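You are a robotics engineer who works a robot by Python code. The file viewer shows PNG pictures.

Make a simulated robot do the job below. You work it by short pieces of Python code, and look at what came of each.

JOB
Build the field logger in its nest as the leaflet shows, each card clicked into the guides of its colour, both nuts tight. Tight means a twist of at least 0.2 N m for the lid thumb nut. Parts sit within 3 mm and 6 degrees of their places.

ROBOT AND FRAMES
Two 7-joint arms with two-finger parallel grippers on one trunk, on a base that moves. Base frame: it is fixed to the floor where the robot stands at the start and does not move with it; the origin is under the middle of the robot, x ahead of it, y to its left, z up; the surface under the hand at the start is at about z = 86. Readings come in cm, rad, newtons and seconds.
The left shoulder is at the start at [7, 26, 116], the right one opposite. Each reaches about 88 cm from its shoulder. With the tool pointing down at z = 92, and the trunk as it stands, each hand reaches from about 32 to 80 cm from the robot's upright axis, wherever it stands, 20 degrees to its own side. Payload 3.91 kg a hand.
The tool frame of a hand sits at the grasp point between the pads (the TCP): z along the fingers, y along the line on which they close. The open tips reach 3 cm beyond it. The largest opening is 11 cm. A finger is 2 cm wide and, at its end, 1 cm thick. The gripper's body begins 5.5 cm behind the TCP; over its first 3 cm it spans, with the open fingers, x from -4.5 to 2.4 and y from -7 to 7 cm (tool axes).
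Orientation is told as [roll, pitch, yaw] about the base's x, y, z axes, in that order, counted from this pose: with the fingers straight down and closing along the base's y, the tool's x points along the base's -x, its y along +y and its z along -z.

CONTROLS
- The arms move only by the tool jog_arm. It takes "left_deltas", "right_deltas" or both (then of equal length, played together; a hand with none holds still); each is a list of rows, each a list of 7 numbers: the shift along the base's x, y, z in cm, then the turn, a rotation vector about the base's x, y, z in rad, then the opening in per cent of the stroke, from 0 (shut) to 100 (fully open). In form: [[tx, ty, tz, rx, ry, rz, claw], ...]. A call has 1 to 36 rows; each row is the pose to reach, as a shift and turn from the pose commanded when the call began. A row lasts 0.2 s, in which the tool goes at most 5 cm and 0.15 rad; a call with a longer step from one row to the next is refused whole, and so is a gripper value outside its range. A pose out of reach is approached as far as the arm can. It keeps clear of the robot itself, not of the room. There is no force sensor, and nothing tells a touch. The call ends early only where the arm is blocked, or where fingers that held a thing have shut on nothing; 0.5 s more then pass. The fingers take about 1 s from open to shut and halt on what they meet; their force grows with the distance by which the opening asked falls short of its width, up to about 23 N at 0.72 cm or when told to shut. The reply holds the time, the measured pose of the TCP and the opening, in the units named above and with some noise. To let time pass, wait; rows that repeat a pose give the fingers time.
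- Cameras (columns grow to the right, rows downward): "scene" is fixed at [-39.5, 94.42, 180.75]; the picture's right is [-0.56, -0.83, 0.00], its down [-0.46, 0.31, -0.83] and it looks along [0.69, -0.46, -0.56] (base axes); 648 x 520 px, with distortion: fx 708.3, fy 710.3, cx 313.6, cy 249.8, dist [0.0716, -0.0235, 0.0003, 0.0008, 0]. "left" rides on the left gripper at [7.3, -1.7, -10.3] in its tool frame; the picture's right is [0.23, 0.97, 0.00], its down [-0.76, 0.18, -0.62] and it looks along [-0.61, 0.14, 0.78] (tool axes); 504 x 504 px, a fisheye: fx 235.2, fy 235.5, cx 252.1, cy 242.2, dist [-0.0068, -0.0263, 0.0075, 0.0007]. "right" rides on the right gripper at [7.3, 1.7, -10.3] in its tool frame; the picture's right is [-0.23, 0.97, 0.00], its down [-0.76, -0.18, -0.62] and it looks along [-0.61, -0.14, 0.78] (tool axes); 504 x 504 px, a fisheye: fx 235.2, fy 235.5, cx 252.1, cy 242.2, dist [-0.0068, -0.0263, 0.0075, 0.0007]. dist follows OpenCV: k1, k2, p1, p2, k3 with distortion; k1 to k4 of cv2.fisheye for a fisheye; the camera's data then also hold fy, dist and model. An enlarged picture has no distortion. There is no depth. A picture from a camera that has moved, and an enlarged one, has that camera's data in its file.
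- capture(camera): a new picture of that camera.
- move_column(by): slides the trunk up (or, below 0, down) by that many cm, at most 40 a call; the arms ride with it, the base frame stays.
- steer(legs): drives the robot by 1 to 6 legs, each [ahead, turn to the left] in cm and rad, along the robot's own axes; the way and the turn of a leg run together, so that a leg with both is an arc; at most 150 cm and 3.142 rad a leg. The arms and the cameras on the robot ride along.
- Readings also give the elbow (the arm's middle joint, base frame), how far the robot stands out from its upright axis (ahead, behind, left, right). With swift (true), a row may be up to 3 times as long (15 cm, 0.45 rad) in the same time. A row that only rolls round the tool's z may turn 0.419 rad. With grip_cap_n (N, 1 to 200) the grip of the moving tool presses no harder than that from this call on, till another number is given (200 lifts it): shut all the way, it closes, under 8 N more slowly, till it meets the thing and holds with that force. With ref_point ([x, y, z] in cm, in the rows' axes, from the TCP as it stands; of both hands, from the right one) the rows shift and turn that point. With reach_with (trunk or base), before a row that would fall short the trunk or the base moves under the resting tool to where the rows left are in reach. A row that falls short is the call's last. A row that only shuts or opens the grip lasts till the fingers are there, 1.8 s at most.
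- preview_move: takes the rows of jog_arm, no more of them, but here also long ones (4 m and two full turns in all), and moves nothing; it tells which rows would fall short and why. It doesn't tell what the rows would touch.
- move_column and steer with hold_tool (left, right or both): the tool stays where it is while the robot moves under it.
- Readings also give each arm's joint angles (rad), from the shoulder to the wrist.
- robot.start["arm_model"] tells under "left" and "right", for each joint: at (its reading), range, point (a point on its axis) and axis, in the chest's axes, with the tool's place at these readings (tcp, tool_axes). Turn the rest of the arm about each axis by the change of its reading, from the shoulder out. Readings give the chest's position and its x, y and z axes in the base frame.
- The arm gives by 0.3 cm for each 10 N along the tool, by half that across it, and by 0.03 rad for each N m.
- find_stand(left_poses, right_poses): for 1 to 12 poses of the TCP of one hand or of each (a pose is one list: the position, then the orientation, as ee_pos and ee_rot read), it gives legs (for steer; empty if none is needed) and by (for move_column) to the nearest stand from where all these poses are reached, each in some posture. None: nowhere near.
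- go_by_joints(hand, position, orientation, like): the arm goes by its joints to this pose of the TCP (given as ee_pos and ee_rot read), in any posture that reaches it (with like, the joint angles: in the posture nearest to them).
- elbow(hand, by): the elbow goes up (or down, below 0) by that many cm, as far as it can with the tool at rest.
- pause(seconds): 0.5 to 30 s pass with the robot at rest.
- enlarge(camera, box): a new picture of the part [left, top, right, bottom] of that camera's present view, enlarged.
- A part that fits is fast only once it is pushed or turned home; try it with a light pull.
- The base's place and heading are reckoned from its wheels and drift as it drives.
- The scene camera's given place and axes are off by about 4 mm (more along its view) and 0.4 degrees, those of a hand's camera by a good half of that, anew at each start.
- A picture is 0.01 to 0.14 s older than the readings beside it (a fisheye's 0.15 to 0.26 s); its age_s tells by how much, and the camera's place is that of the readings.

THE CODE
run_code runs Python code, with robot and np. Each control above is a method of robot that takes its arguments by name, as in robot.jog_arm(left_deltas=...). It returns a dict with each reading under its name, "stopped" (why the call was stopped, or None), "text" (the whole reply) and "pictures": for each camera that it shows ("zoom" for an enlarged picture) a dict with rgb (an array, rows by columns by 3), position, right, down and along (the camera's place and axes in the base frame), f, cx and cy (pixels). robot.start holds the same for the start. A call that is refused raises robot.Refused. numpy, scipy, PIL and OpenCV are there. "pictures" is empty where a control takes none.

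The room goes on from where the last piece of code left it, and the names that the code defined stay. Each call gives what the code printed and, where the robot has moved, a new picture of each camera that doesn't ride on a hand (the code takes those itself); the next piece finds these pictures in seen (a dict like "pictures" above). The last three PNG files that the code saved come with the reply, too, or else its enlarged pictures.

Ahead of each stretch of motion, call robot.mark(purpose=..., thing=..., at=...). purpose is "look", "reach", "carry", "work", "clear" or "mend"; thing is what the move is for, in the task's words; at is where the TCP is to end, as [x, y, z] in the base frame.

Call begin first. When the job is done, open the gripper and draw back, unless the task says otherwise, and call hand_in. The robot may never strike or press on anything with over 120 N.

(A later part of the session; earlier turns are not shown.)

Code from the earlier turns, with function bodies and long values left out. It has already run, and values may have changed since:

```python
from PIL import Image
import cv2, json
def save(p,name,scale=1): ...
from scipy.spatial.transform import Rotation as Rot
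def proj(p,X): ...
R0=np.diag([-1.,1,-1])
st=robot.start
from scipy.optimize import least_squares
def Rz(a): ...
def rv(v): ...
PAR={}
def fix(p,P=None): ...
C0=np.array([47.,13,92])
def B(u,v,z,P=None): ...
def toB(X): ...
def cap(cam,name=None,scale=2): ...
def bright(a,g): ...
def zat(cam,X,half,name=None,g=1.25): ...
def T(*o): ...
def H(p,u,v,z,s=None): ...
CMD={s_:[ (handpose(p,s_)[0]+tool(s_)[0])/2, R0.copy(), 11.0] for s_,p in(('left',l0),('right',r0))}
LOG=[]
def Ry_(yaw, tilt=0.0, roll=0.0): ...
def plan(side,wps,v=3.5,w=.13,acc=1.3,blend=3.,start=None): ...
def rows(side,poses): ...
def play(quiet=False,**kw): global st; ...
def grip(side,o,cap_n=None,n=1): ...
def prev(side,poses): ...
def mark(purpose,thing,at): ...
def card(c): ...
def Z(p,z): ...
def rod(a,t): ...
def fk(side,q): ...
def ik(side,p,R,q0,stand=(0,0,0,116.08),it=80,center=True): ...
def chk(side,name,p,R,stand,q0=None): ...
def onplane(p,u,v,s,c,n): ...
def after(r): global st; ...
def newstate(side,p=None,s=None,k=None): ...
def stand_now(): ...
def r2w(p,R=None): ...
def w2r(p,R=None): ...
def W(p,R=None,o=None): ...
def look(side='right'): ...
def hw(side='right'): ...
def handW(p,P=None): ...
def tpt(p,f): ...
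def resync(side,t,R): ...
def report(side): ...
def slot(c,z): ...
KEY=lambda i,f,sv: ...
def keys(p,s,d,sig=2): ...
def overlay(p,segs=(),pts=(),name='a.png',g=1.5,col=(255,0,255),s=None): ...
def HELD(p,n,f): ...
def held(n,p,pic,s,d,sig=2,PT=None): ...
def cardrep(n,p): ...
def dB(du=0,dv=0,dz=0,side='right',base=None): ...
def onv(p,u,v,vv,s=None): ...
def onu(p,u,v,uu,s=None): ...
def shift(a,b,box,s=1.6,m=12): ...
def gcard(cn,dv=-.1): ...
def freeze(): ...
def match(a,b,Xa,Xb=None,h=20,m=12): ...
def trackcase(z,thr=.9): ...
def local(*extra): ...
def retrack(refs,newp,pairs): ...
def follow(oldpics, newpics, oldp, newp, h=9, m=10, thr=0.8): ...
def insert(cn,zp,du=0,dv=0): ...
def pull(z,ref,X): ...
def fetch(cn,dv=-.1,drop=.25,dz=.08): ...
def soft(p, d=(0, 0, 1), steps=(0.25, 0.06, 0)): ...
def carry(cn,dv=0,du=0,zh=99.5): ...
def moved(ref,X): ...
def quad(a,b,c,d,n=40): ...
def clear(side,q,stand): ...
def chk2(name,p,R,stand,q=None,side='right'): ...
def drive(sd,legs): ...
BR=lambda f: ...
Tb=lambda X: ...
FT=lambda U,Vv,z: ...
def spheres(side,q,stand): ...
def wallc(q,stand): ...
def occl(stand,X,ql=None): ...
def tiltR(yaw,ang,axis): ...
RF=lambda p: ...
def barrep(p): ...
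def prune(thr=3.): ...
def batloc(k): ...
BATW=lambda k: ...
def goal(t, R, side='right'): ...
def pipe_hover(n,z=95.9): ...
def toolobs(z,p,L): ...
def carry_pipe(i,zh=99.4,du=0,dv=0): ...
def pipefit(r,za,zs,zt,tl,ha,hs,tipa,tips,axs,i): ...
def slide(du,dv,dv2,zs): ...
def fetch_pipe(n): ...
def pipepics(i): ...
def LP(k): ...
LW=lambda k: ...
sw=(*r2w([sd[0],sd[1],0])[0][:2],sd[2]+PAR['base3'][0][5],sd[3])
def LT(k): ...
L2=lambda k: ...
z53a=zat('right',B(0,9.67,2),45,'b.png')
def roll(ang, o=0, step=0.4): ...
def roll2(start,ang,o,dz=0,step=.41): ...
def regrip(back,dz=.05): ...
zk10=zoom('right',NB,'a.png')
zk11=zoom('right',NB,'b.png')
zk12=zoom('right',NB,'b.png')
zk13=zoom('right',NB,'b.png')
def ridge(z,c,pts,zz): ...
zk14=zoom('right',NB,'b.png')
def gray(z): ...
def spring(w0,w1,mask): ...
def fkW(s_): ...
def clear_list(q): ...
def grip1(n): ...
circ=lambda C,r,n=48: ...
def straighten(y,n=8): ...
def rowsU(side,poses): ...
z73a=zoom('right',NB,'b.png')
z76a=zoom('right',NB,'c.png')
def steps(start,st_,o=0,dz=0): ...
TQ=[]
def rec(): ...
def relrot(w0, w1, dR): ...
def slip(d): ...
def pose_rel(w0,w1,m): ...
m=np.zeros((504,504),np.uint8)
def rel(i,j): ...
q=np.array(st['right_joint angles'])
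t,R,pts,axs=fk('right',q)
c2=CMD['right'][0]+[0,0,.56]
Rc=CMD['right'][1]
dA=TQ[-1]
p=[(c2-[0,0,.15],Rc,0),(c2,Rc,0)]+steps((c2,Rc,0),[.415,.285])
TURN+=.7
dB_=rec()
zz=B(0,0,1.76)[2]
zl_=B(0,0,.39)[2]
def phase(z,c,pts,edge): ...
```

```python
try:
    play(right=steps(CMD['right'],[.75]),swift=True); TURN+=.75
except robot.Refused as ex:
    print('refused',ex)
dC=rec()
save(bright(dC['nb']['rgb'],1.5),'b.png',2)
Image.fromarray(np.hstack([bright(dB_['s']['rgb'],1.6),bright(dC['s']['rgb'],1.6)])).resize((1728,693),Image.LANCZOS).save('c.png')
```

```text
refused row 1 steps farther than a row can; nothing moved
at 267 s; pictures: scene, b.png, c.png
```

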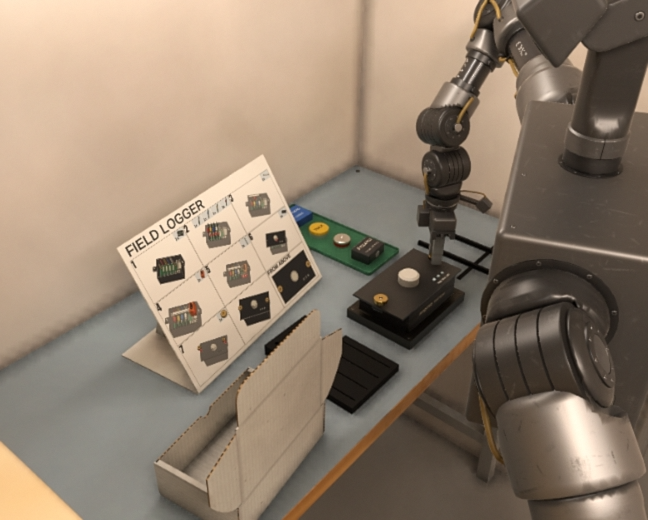

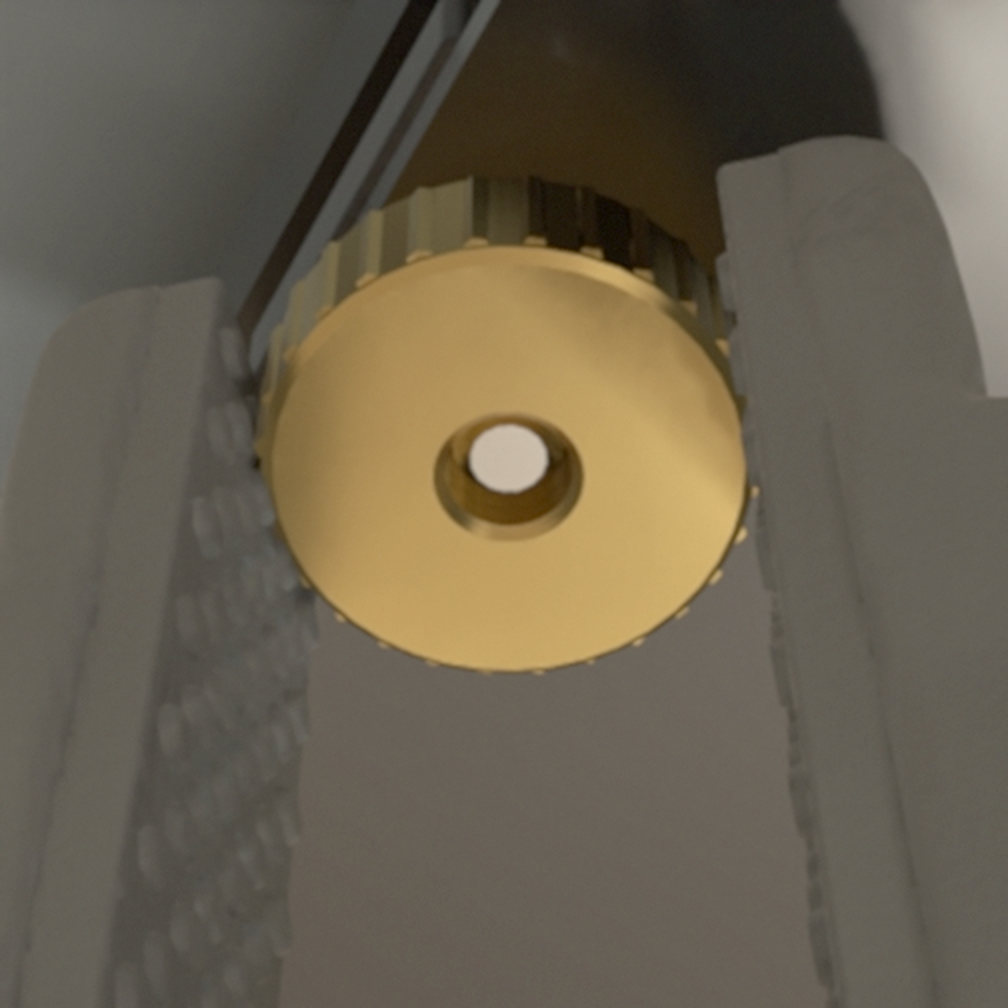

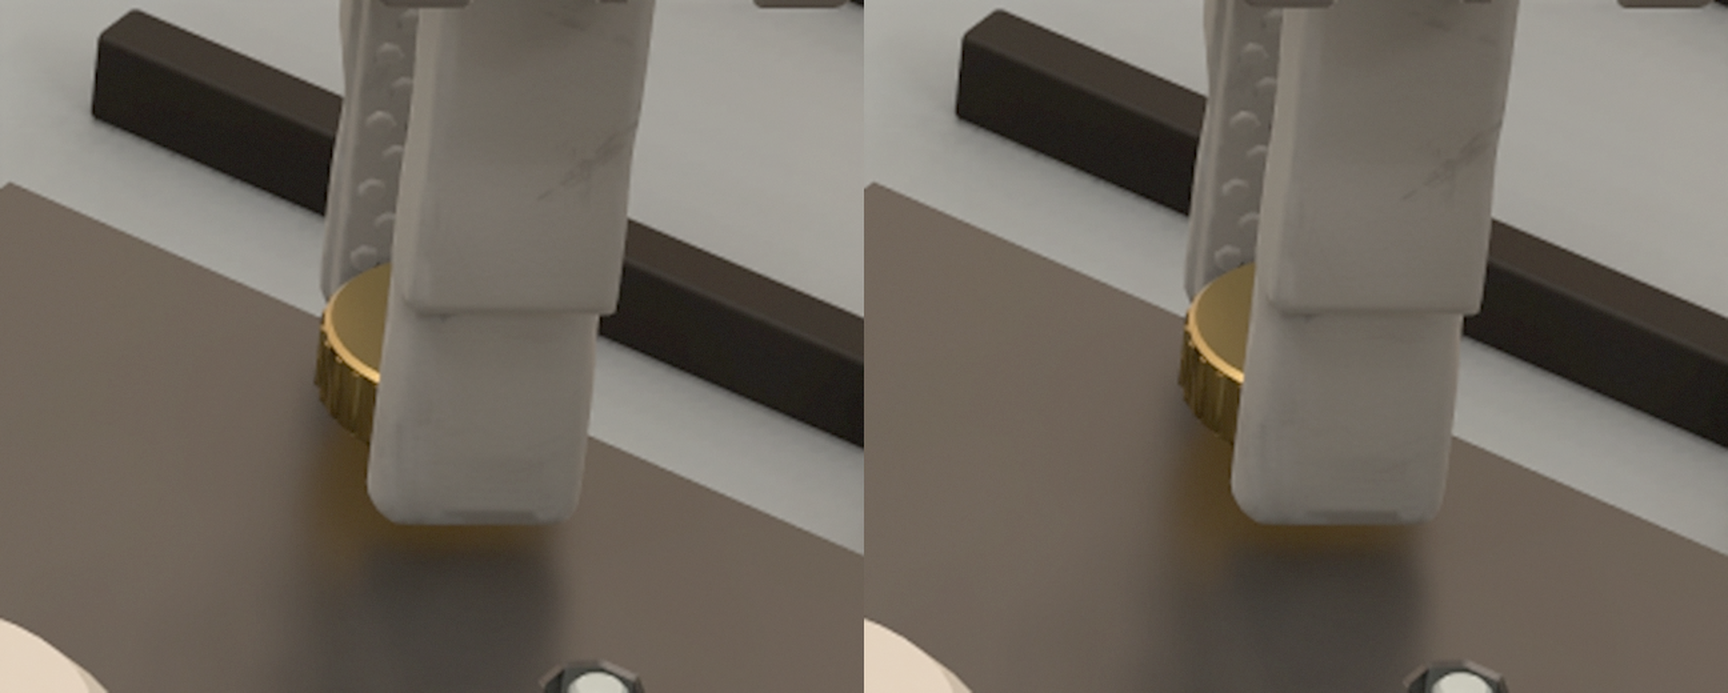

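```python
def polar(z,c,ztop,label):
    q=fix(z); C=H(z,*c,ztop); cam=np.array(q['position']); a0=np.arctan2(*(cam-C)[1::-1])
    A=a0+np.linspace(1.0,-1.0,1000); Rr=np.linspace(1.5,1.15,110)
    X=np.stack([C[0]+Rr[:,None]*np.cos(A),C[1]+Rr[:,None]*np.sin(A),np.full((110,1000),ztop-.1)],-1).reshape(-1,3)
    uv=proj(q,X).reshape(110,1000,2).astype(np.float32)
    im=cv2.remap(z['rgb'],uv[...,0],uv[...,1],cv2.INTER_CUBIC).astype(float); im=np.ascontiguousarray(np.clip(im/np.percentile(im,99)*255,0,255).astype(np.uint8))
    for a in np.arange(-8,8,.2):
        x=int((a0+1-a)*500)
        if 0<x<970: cv2.line(im,(x,95),(x,109),(0,0,255),1); cv2.putText(im,'%.2f'%(a%(np.pi/2)),(x+2,107),0,.4,(0,0,255),1)
    cv2.putText(im,label,(3,14),0,.5,(255,255,255),1); return im
t1=B(0,0,1.77)[2]; t0=B(0,0,2.185)[2]
L=[polar(z53a,(451,536),t0,'L 0'),polar(zk10,(509,499),t1,'L 22.15'),polar(zk11,(509,500),t1,'L 24.15'),polar(zk12,(501.5,478),t1,'L 25.55'),polar(zk13,(505,482),t1,'L 26.11'),polar(zk14,(506,482),t1,'L 26.27')]
Image.fromarray(np.vstack(L)).resize((1500,990),Image.LANCZOS).save('a.png')
L=[polar(z73a,(506,552),t0,'R 0'),polar(z76a,(511,503),t1,'R 22.15'),polar(TQ[0]['nb'],(507,485),t1,'R 24.85'),polar(TQ[3]['nb'],(507,485),t1,'R 25.45'),polar(TQ[4]['nb'],(507,486),t1,'R 25.65'),polar(TQ[5]['nb'],(511,504.5),t1,'R 26.25'),polar(dB_['nb'],(508,477),t1,'R 26.95')]
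Image.fromarray(np.vstack(L)).resize((1500,1155),Image.LANCZOS).save('b.png')
```

```text
at 267 s; pictures: a.png, b.png
```

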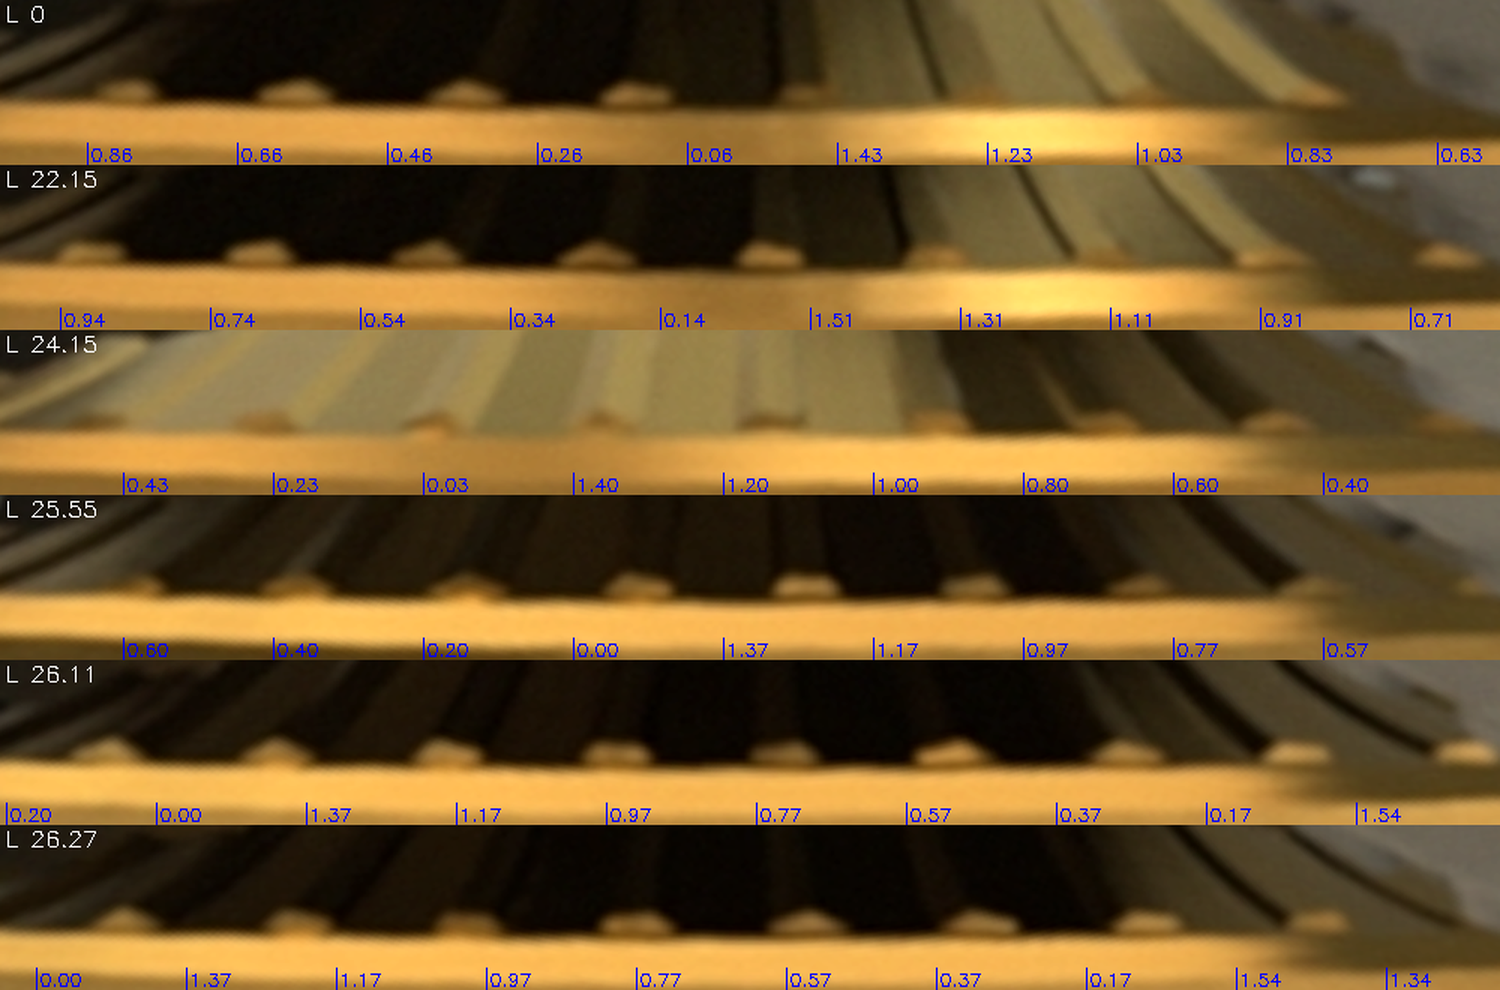

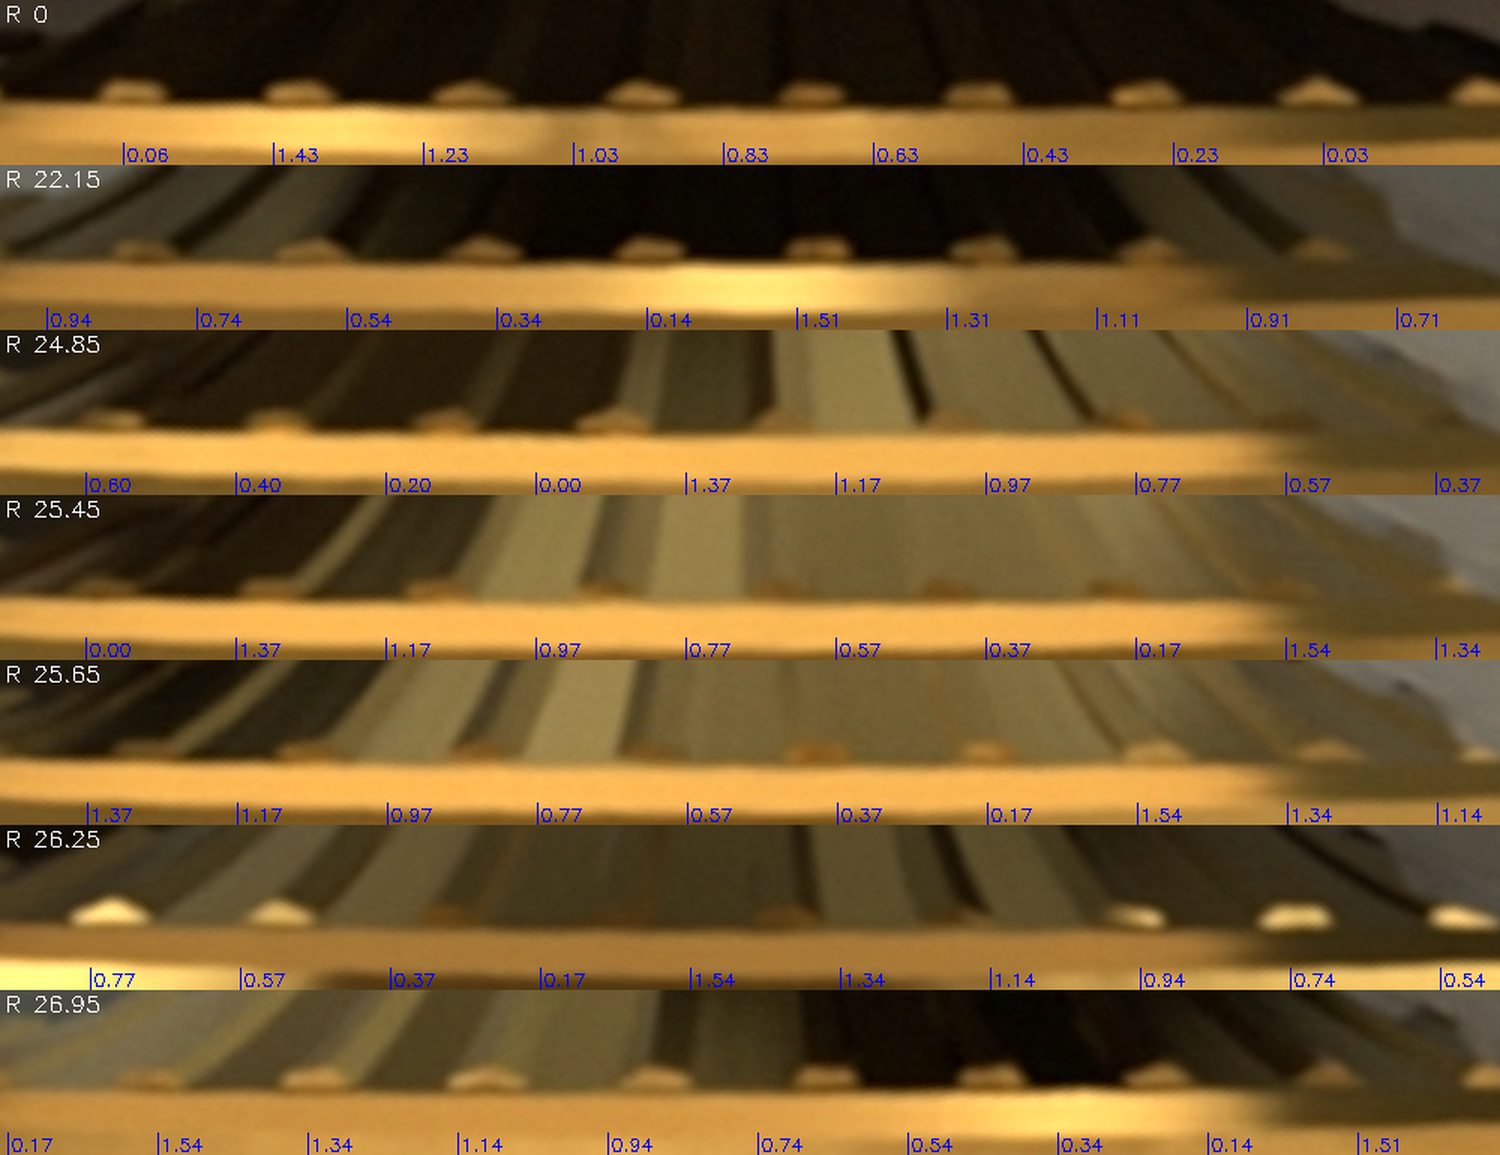

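```python
play(right=steps(CMD['right'],[.445,.305]),swift=True); TURN+=.75
dC=rec()
save(bright(dC['nb']['rgb'],1.5),'b.png',2)
Image.fromarray(np.hstack([bright(dB_['s']['rgb'],1.6),bright(dC['s']['rgb'],1.6)])).resize((1728,693),Image.LANCZOS).save('c.png')
```

```text
right t=268.2 pos [50.54  4.46 96.69] box [-0.024 -9.911  3.86 ] err [0.111 0.06  0.185] rerr [-0.002, -0.0002, 0.0093] open 2.47 q [-0.859, 1.983, -0.037, 2.316, -0.654, -0.342, 2.754] elb [54.48, -10.34, 141.45] chest 133.89
at 268 s; pictures: scene, b.png, c.png
```

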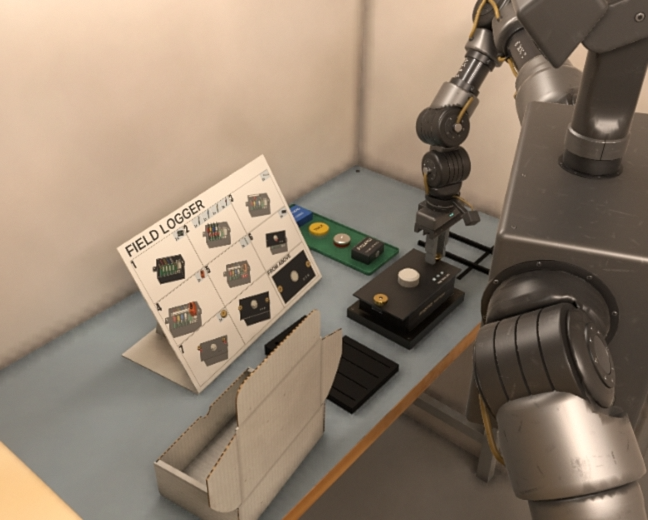

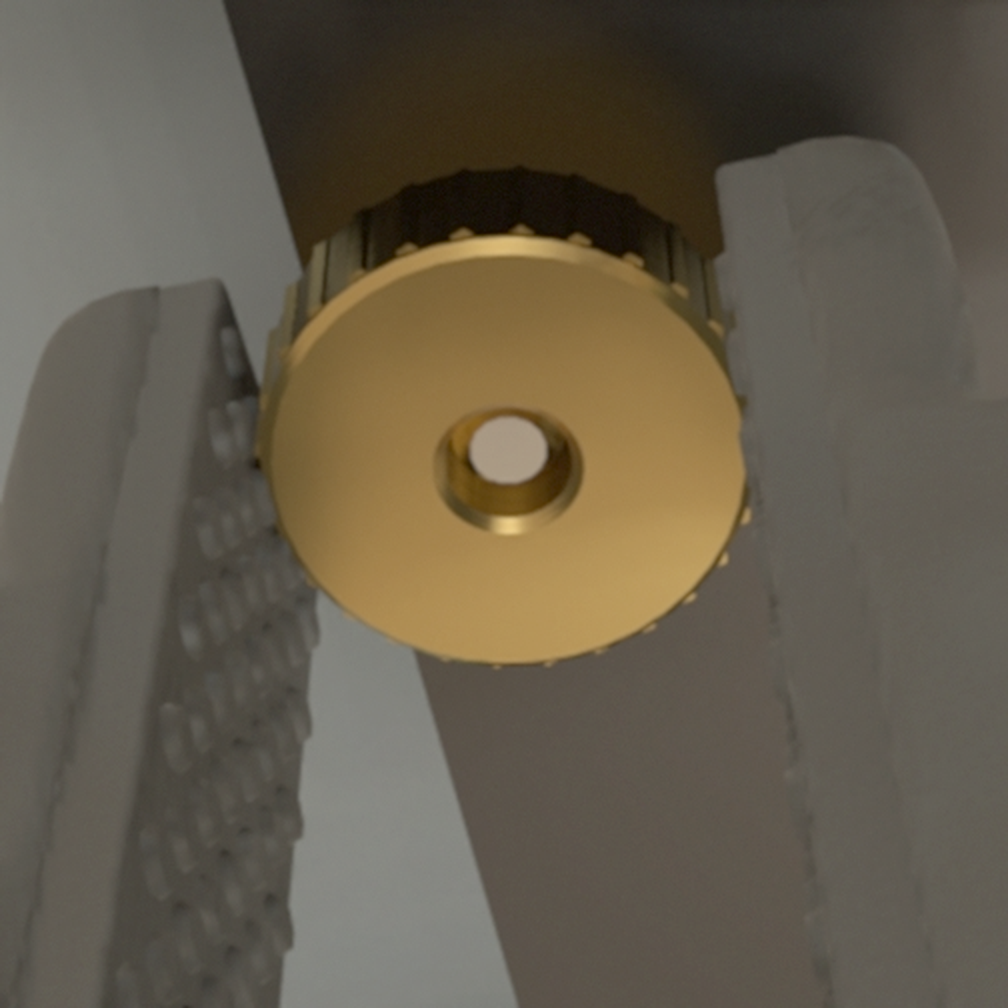

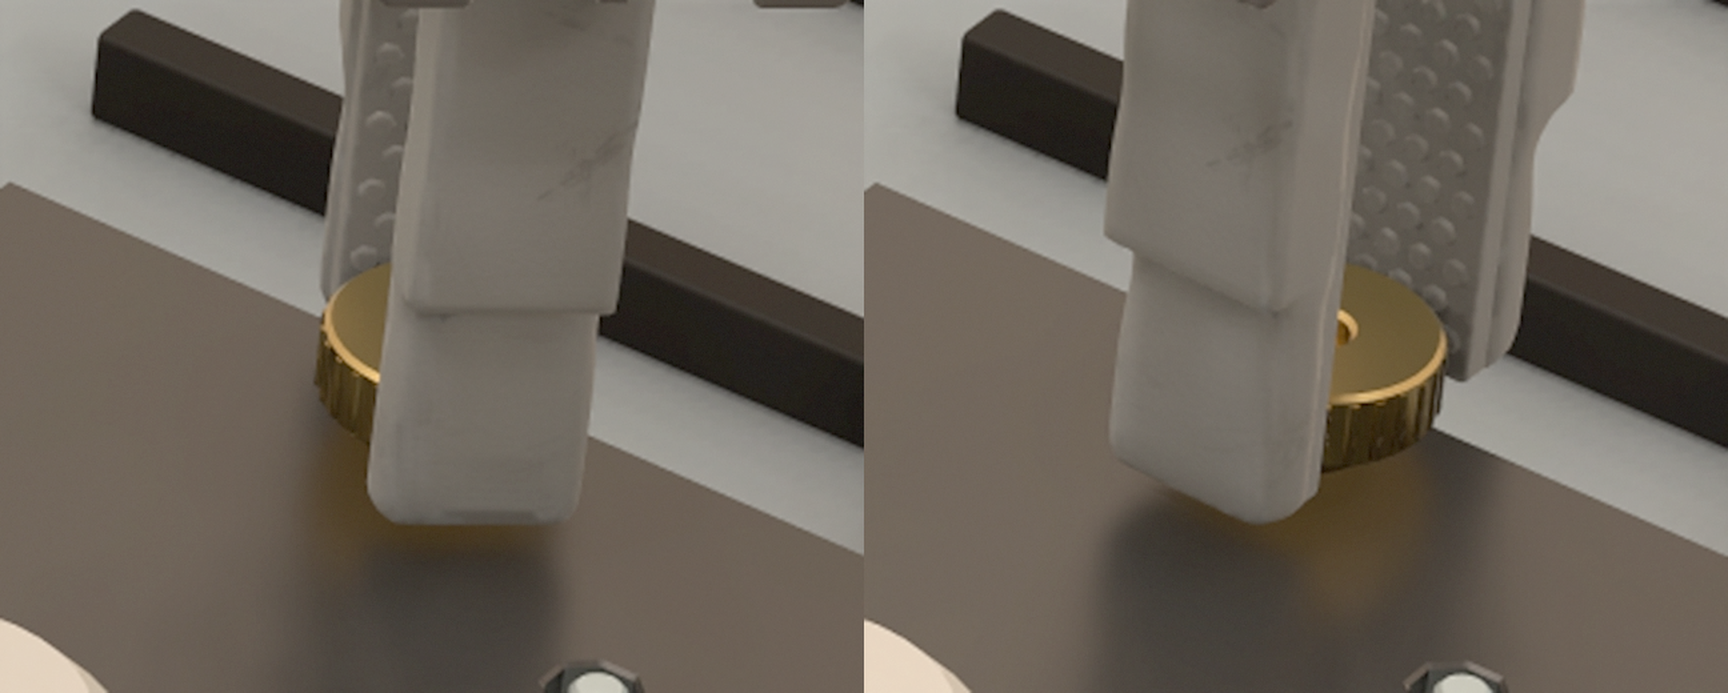

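```python
print(phase(dC['nb'],(508,469),[(406,248),(461,234),(521,231),(579,239),(632,260)],[(223,0),(521,1007)]))
def wph(z,c,pts,zt):
    x=ridge(z,c,pts,zt); return round(np.angle(np.exp(28j*x).mean())/28,3)
print('L0',wph(z53a,(451,536),[(312,355),(361,331),(415,318),(468,315)],t0),'Lend',wph(zk14,(506,482),[(357,285),(409,259),(466,246),(527,243),(585,254),(639,276)],t1), 'R0',wph(z73a,(506,552),[(358,361),(410,335),(467,322),(526,320),(582,329),(635,350)],t0),'box yaw mod',PAR['box'][0][3]%.2244)
c0=CMD['right'][0].copy(); Rc=CMD['right'][1]
cL=LOG[76][0]['right'][0]; print(cL,toB(r2w(cL)[0]),toB(r2w(c0)[0]))
cL=dB(.03,-.03,.17,base=cL)
RLn=Rz(1.75)@Rc
p=[(c0,Rc,4.4)]
p+=soft(plan('right',[(c0+[0,0,3.1],Rz(.15)@Rc,4.4),(cL+[0,0,3.3],Rz(1.6)@Rc,4.4),(cL,RLn,4.4)],w=.145,blend=1.3,start=p[0]))
print(len(p),robot.preview_move(right_deltas=rowsU('right',p+steps(p[-1],[.4]*4,4.4)))['text'])
q=np.array(st['right_joint angles']); out=[]
for x in p:
    t,R=r2w(x[0],x[1]); q,e_,m_,el=ik('right',t,R,q,(*sw[:3],133.9),it=25,center=False); out.append([*toB(t+R[:,2]*2.93),*q,e_])
print(np.round(out,2))
```

```text
(np.float64(-0.041), np.float64(1.0), np.float64(0.224))
L0 -0.097 Lend 0.093 R0 0.043 box yaw mod 0.05380372233465802
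[44.914 23.109 96.171] [-0.164  9.567  3.33 ] [-0.147 -9.937  3.675]
18 right hand would fall short: row 13, 14, 15, 16, 17, 18, 19, 20, 21, 22 (row 13: joint 1, 2 at its end (1 is at the shoulder); short by 0.8 cm and 0.052 rad; another posture of the arm reaches the last pose; with reach_with the robot looks for a place from which the rows are in reach)
[[-0.15 -9.94  0.74 -0.87  1.98 -0.03  2.31 -0.65 -0.34  2.76  0.  ]
 [-0.15 -9.94  1.5  -0.82  1.99 -0.05  2.33 -0.66 -0.33  2.73  0.  ]
 [-0.15 -9.71  3.41 -0.73  2.   -0.09  2.36 -0.7  -0.3   2.68  0.  ]
 [-0.15 -8.53  3.85 -0.77  2.04 -0.04  2.39 -0.7  -0.31  2.6   0.  ]
 [-0.14 -6.65  3.85 -0.86  2.09  0.05  2.41 -0.69 -0.33  2.54  0.  ]
 [-0.14 -4.78  3.85 -0.93  2.15  0.12  2.42 -0.67 -0.35  2.48  0.  ]
 [-0.14 -2.9   3.85 -0.99  2.22  0.18  2.43 -0.66 -0.36  2.41  0.  ]
 [-0.14 -1.02  3.86 -1.04  2.28  0.23  2.44 -0.66 -0.37  2.35  0.  ]
 [-0.14  0.86  3.86 -1.08  2.35  0.28  2.45 -0.66 -0.38  2.28  0.  ]
 [-0.14  2.74  3.86 -1.11  2.41  0.33  2.45 -0.66 -0.38  2.22  0.  ]
 [-0.14  4.62  3.86 -1.14  2.48  0.37  2.44 -0.66 -0.37  2.15  0.  ]
 [-0.14  6.5   3.87 -1.15  2.54  0.4   2.44 -0.65 -0.36  2.07  0.1 ]
 [-0.13  8.3   3.87 -1.15  2.57  0.46  2.43 -0.69 -0.35  1.99  1.75]
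 [-0.13  9.46  3.13 -1.15  2.57  0.5   2.41 -0.7  -0.35  1.89  4.24]
 [-0.13  9.54  1.26 -1.15  2.57  0.47  2.38 -0.65 -0.39  1.79  7.21]
 [-0.13  9.54  0.82 -1.15  2.57  0.46  2.37 -0.64 -0.4   1.75  7.89]
 [-0.13  9.54  0.63 -1.15  2.57  0.46  2.37 -0.63 -0.4   1.75  8.19]
 [-0.13  9.54  0.57 -1.15  2.57  0.45  2.37 -0.63 -0.4   1.75  8.28]]
at 268 s; pictures: scene
```

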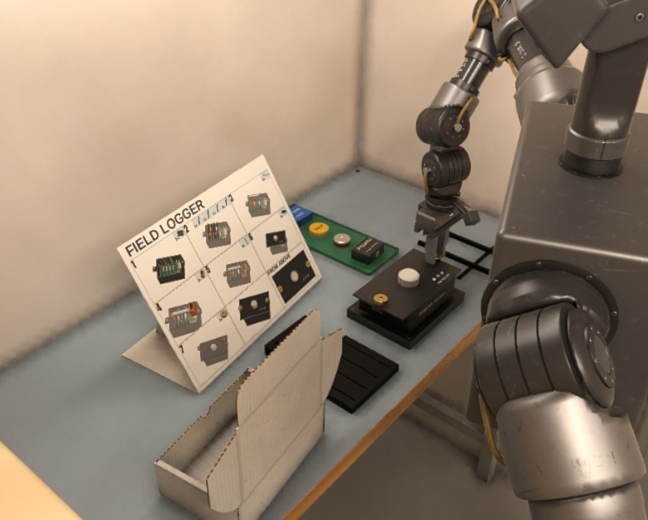

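```python
s_=(*sw[:3],133.9); t,R=r2w(c0+[0,0,3.1],Rc)
q,e_,m_,el=ik('right',t,R,np.array(st['right_joint angles']),s_,it=40,center=False)
def nullv(q):
    t_,Rq,pts,axs=fk('right',q); J=np.vstack([np.cross(axs,t_-pts).T/30,axs.T]); return np.linalg.svd(J)[2][-1]
last=None; Q=[]
for i in range(32):
    n=nullv(q); n*=np.sign(n[0]) if last is None else np.sign(n@last); last=n
    if i%2==0: print(q.round(2),Tb(el).round(1),round(wallc(q,s_),1),round(e_,2))
    q,e_,m_,el=ik('right',t,R,q+n*.15,s_,it=15,center=False)
for h in(131,129,127):
    q=np.array(st['right_joint angles'])
    for f in np.linspace(0,1,15): q,e_,m_,el=ik('right',B(0,-9.67+19.34*f,3.6),Rz(1.75*f)@R,q,(*sw[:3],h),it=25,center=False)
    print(h,q.round(2),round(e_,2))
```

```text
[-0.69  2.   -0.12  2.37 -0.71 -0.29  2.8 ] [ 47.1 -25.9 143.8] 13.8 0.0
[-0.67  1.85  0.03  2.37 -0.93 -0.28  2.81] [ 44.9 -28.7 140.3] 11.0 0.0
[-0.74  1.74  0.22  2.37 -1.1  -0.28  2.82] [ 43.2 -30.3 137. ] 9.4 0.0
[-0.89  1.68  0.44  2.37 -1.2  -0.27  2.82] [ 42.4 -30.9 135.1] 8.8 0.0
[-1.08  1.65  0.66  2.37 -1.25 -0.27  2.82] [ 41.9 -31.2 134. ] 8.5 0.0
[-1.15  1.64  0.75  2.38 -1.26 -0.27  2.82] [ 41.8 -31.2 133.8] 8.5 0.0
[-1.15  1.64  0.75  2.38 -1.26 -0.27  2.82] [ 41.8 -31.2 133.8] 8.5 0.0
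[-1.15  1.64  0.75  2.38 -1.26 -0.27  2.82] [ 41.8 -31.2 133.8] 8.5 0.0
[-1.15  1.64  0.75  2.38 -1.26 -0.27  2.82] [ 41.8 -31.2 133.8] 8.5 0.0
[-1.15  1.64  0.75  2.38 -1.26 -0.27  2.82] [ 41.8 -31.2 133.8] 8.5 0.0
[-1.15  1.64  0.75  2.38 -1.26 -0.27  2.82] [ 41.8 -31.2 133.8] 8.5 0.0
[-1.15  1.64  0.75  2.38 -1.26 -0.27  2.82] [ 41.8 -31.2 133.8] 8.5 0.0
[-1.15  1.64  0.75  2.38 -1.26 -0.27  2.82] [ 41.8 -31.2 133.8] 8.5 0.0
[-1.15  1.64  0.75  2.38 -1.26 -0.27  2.82] [ 41.8 -31.2 133.8] 8.5 0.0
[-1.15  1.64  0.75  2.38 -1.26 -0.27  2.82] [ 41.8 -31.2 133.8] 8.5 0.0
[-1.15  1.64  0.75  2.38 -1.26 -0.27  2.82] [ 41.8 -31.2 133.8] 8.5 0.0
131 [-1.15  2.57  0.52  2.41 -0.72 -0.34  1.79] 3.68
129 [-1.15  2.57  0.56  2.44 -0.78 -0.3   1.82] 0.76
127 [-1.1   2.57  0.58  2.47 -0.79 -0.25  1.84] 0.04
at 268 s; pictures: none, as the robot has not moved
```

```python
for dh in(.12,.17,.22):
    q=np.array(st['right_joint angles'])
    for f in np.linspace(0,1,15): q,e_,m_,el=ik('right',B(0,-9.67+19.34*f,6.8),Rz(1.75*f)@R,q,(sw[0],sw[1],sw[2]+dh*min(1,2*f),133.9),it=25,center=False)
    qh=q.copy(); q,e_,m_,el=ik('right',B(0,9.67,3.6),Rz(1.75)@R,q,(sw[0],sw[1],sw[2]+dh,133.9),it=60)
    print(dh,qh.round(2),q.round(2),round(e_,2),round(m_,2))
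for i,(cmd,s2) in enumerate(LOG):
    if cmd is None: print(i,s2['clock'],s2['robot x, y, heading'],s2['stands out'],s2['chest position'],s2['stopped'])
print(PAR['base3'],C0)
pl=cap('left','a.png'); cap('scene','b.png');
```

```text
0.12 [-1.15  2.5   0.36  2.5  -0.65 -0.44  1.8 ] [-1.15  2.57  0.26  2.44 -0.49 -0.5   1.74] 5.18 0.0
0.17 [-1.15  2.45  0.31  2.51 -0.64 -0.48  1.79] [-1.15  2.53  0.21  2.47 -0.47 -0.54  1.72] 4.85 0.0
0.22 [-1.12  2.41  0.22  2.51 -0.58 -0.53  1.77] [-1.15  2.47  0.16  2.49 -0.44 -0.59  1.7 ] 4.49 0.0
0 2.0 [-0.33, -0.05, 0.002] [50.4, 28.4, 58.1, 32.3] [0.05, -0.04, 127.1] None
1 4.8 [-0.15, -0.2, 0.843] [50.4, 28.4, 57.9, 32.3] [0.07, -0.09, 127.1] None
26 59.4 [-0.15, -0.2, 0.841] [51.7, 28.4, 69.8, 55.1] [0.07, 0.02, 137.99] None
27 64.2 [3.87, 42.62, 1.489] [51.8, 28.4, 69.8, 55.1] [3.91, 42.37, 138.07] None
31 78.0 [0.68, 24.7, 0.667] [47.2, 28.4, 56.5, 59.1] [0.62, 24.88, 137.94] None
58 152.9 [0.68, 24.7, 0.668] [59.1, 28.4, 56.5, 74.5] [0.64, 24.78, 133.89] None
[array([-0.467, -0.764,  0.004, -0.   , -0.   , -0.008]), array([-0.279, -0.012,  0.053, -0.001, -0.   ,  0.009]), array([1.5  , 1.5  , 0.05 , 0.001, 0.001, 0.03 ])] [47. 13. 92.]
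at 268 s; pictures: a.png, b.png
```

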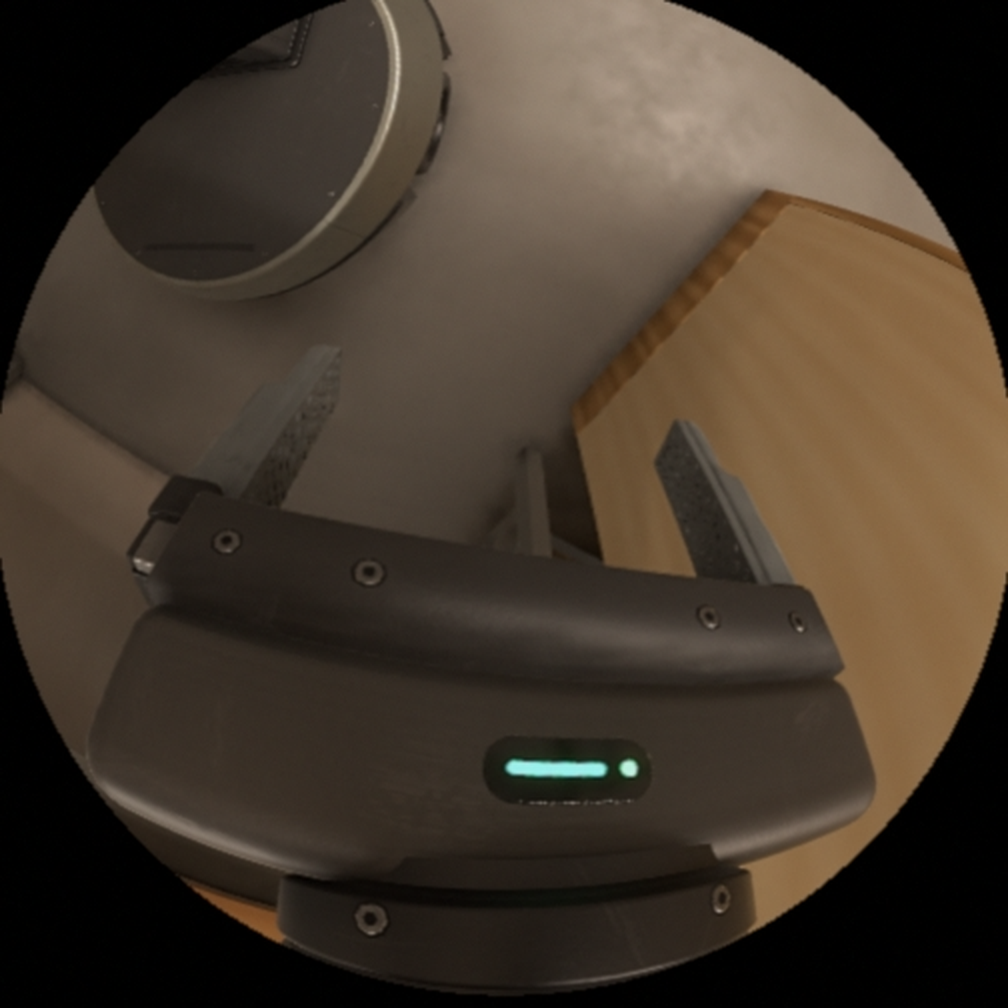

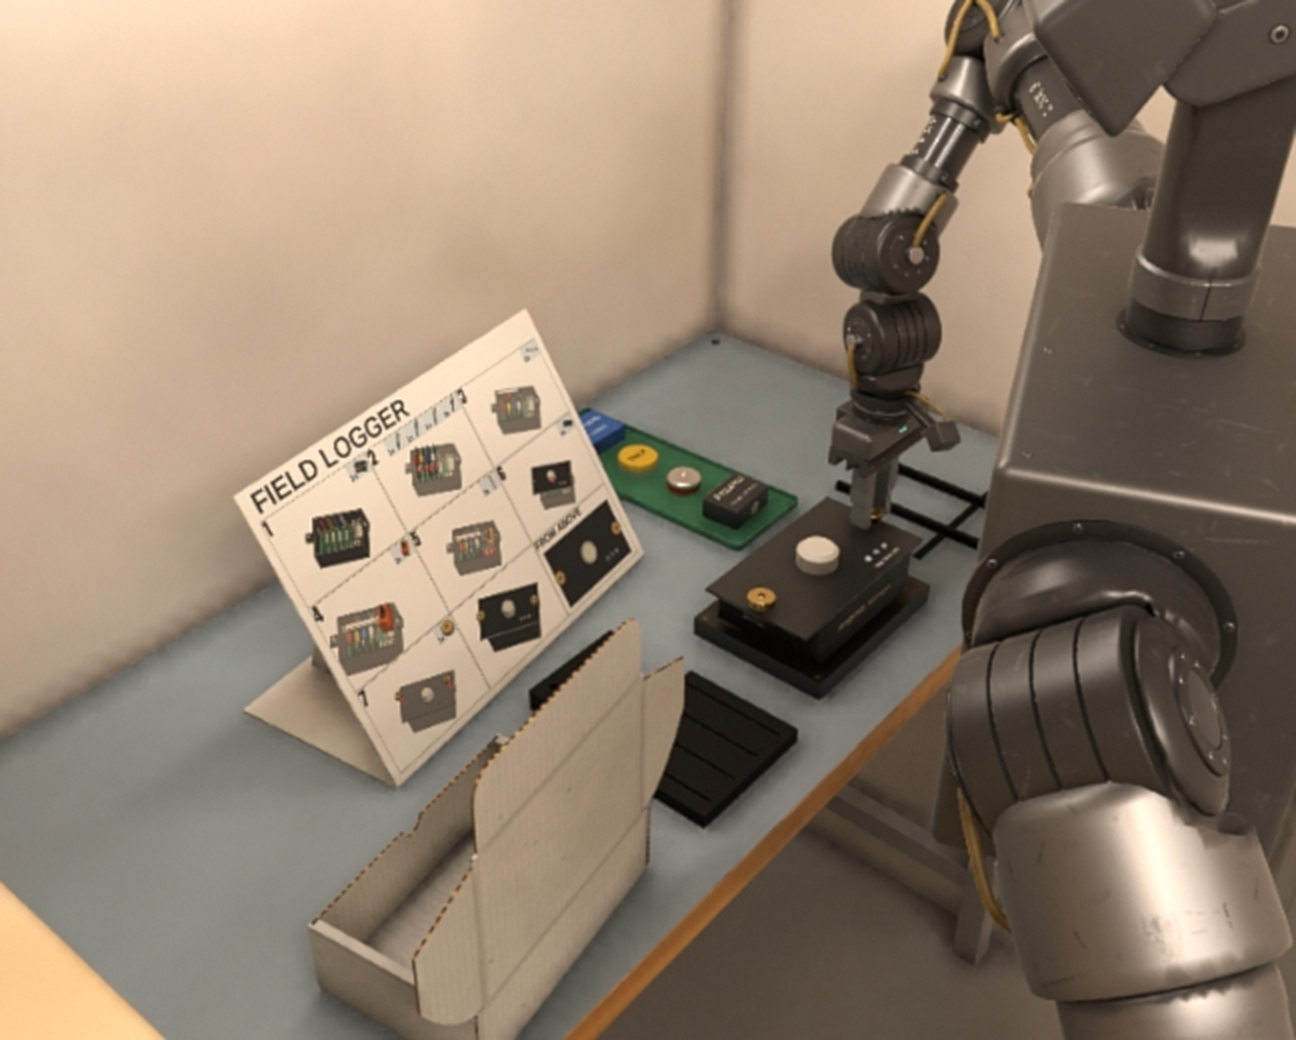

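```python
def fkw(q):
    t_,R_,pts,axs=fk('right',q); Rb=Rz(s_[2]); return Rb@t_+[s_[0],s_[1],s_[3]],Rb@R_
qL=np.array(LOG[76][1]['right_joint angles']); RLw=Ry_(-3.2)
for zt in(7.0,8.5):
    qa=ik('right',B(0,-9.67,zt),R,np.array(st['right_joint angles']),s_,it=40,center=False)[0]
    qb,e_,_,_=ik('right',B(0,9.67,zt),RLw,qL,s_,it=40,center=False)
    print(zt,qa.round(2),qb.round(2),round(e_,2))
    out=[]
    for f in np.linspace(0,1,11):
        q=qa+(qb-qa)*f; t_,R_=fkw(q); out.append([f,*toB(t_+R_[:,2]*3),np.arccos(-R_[2,2]),wallc(q,s_)])
    print(np.round(out,2))
```

```text
7.0 [-0.69  2.01 -0.1   2.37 -0.71 -0.29  2.81] [ 1.69  0.76 -2.14  2.43 -1.18 -0.3   0.73] 0.0
[[  0.     0.    -9.67   4.     0.    14.09]
 [  0.1   -1.58 -11.18   3.59   0.04  10.45]
 [  0.2   -3.54 -10.13   2.17   0.11   8.04]
 [  0.3   -5.27  -6.89   0.49   0.21   7.08]
 [  0.4   -6.59  -2.25  -0.79   0.31   7.61]
 [  0.5   -7.51   2.8   -1.32   0.39   9.54]
 [  0.6   -8.05   7.29  -1.14   0.43  12.66]
 [  0.7   -8.    10.47  -0.52   0.42  16.64]
 [  0.8   -6.93  11.93   0.36   0.34  21.1 ]
 [  0.9   -4.34  11.61   1.66   0.2   25.65]
 [  1.    -0.     9.67   4.     0.    29.96]]
8.5 [-0.61  2.02 -0.14  2.39 -0.74 -0.26  2.83] [ 1.73  0.76 -2.12  2.45 -1.19 -0.26  0.76] 0.0
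[[  0.     0.    -9.67   5.5    0.    13.92]
 [  0.1   -1.63 -10.76   4.89   0.05  10.29]
 [  0.2   -3.5   -9.4    3.4    0.13   7.94]
 [  0.3   -5.12  -6.02   1.76   0.23   7.04]
 [  0.4   -6.34  -1.4    0.58   0.33   7.63]
 [  0.5   -7.21   3.51   0.15   0.41   9.61]
 [  0.6   -7.74   7.79   0.38   0.44  12.73]
 [  0.7   -7.7   10.76   1.02   0.43  16.68]
 [  0.8   -6.66  12.06   1.89   0.35  21.09]
 [  0.9   -4.17  11.64   3.18   0.2   25.57]
 [  1.    -0.     9.67   5.5    0.    29.8 ]]
at 268 s; pictures: none, as the robot has not moved
```

```python
Xe=B(2.5,9.67,12.0)
qb,e_,m_,_=ik('right',Xe,RLw,qL,s_,it=60,center=False)
qa=ik('right',B(1,-9.67,12),Rz(.4)@R,np.array(st['right_joint angles']),s_,it=40,center=False)[0]
print(qa.round(2),qb.round(2),round(e_,2),round(m_,3))
out=[]
for f in np.linspace(0,1,11):
    q=qa+(qb-qa)*f; t_,R_=fkw(q); out.append([f,*toB(t_+R_[:,2]*3),np.arccos(min(1,-R_[2,2])),wallc(q,s_)])
out=np.array(out); print(out.round(2))
if e_<.05 and m_>.03 and out[:,3].min()>3 and out[:,5].min()>4:
    mark('clear','thumb nut',dB(1,0,8.3))
    p=[(c0,Rc,4.4)]; p+=plan('right',[(c0+[0,0,2.5],Rz(.1)@Rc,4.4),(dB(1,0,8.3),Rz(.4)@Rc,4.4)],start=p[0],blend=1)
    play(right=p)
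    pe,Re=w2r(Xe,RLw)
    mark('reach','thumb nut',cL)
    try:
        after(robot.go_by_joints(hand='right',position=[float(a) for a in pe],orientation=[float(a) for a in Rot.from_matrix(Re@R0.T).as_euler('xyz')],like=[float(a) for a in qb]))
        print(CMD['right'][0]-pe,Rot.from_matrix(CMD['right'][1]@Re.T).as_rotvec())
    except robot.Refused as ex: print('refused',ex)
    r80=look(); z80s=zat('scene',B(0,0,0),66,'a.png'); zLa=zat('scene',B(0,9.67,1.5),14,'b.png'); zRa=zat('scene',B(0,-9.67,1.5),14,'c.png')
```

```text
[-0.46  2.07 -0.19  2.41 -0.77 -0.15  2.45] [ 1.84  0.8  -2.09  2.42 -1.21 -0.11  0.7 ] 0.0 0.094
[[  0.     1.    -9.67   9.     0.    14.21]
 [  0.1   -0.44 -10.49   8.15   0.07  10.4 ]
 [  0.2   -1.98  -9.05   6.51   0.16   7.9 ]
 [  0.3   -3.22  -5.74   4.81   0.26   6.88]
 [  0.4   -4.1   -1.31   3.6    0.36   7.34]
 [  0.5   -4.67   3.37   3.14   0.43   9.16]
 [  0.6   -4.94   7.47   3.34   0.46  12.09]
 [  0.7   -4.72  10.37   3.99   0.43  15.82]
 [  0.8   -3.62  11.72   4.97   0.35  19.97]
 [  0.9   -1.26  11.44   6.46   0.2   24.19]
 [  1.     2.5    9.67   9.     0.    28.16]]
right t=270.3 pos [ 51.52   4.6  104.99] box [  0.955 -10.048  12.161] err [ 0.129 -0.078  0.185] rerr [-0.0036, 0.0015, -0.0007] open 4.37 q [-0.435, 2.079, -0.216, 2.414, -0.766, -0.14, 2.445] elb [51.12, -11.12, 148.74] chest 133.88
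clock: 275.1
left_ee_pos: [-13.64, 63.18, 68.17]
left_ee_rot: [-0.001, 0.0, 0.668]
left_opening: 11.0
left_joint angles: [-0.606, 0.649, -0.211, 1.738, -0.595, -0.855, 1.052]
left_elbow: [-35.52, 57.64, 106.78]
right_ee_pos: [47.44, 23.96, 104.86]
right_ee_rot: [0.001, -0.005, 3.088]
right_opening: 4.37
right_joint angles: [1.831, 0.808, -2.079, 2.424, -1.222, -0.112, 0.7]
right_elbow: [59.55, 5.82, 139.49]
trunk travel left (down, up): [-85.0, 9.0]
robot x, y, heading: [0.68, 24.7, 0.668]
stands out: [42.9, 28.4, 56.2, 59.2]
chest position: [0.66, 24.75, 133.9]
chest axes: [[0.7853, 0.6191, -0.0001], [-0.6191, 0.7853, -0.0001], [0.0, 0.0001, 1.0]]
[-0.004  0.006  0.02 ] [-0.001  0.005 -0.003]
at 275 s; pictures: scene, a.png, b.png, c.png
```

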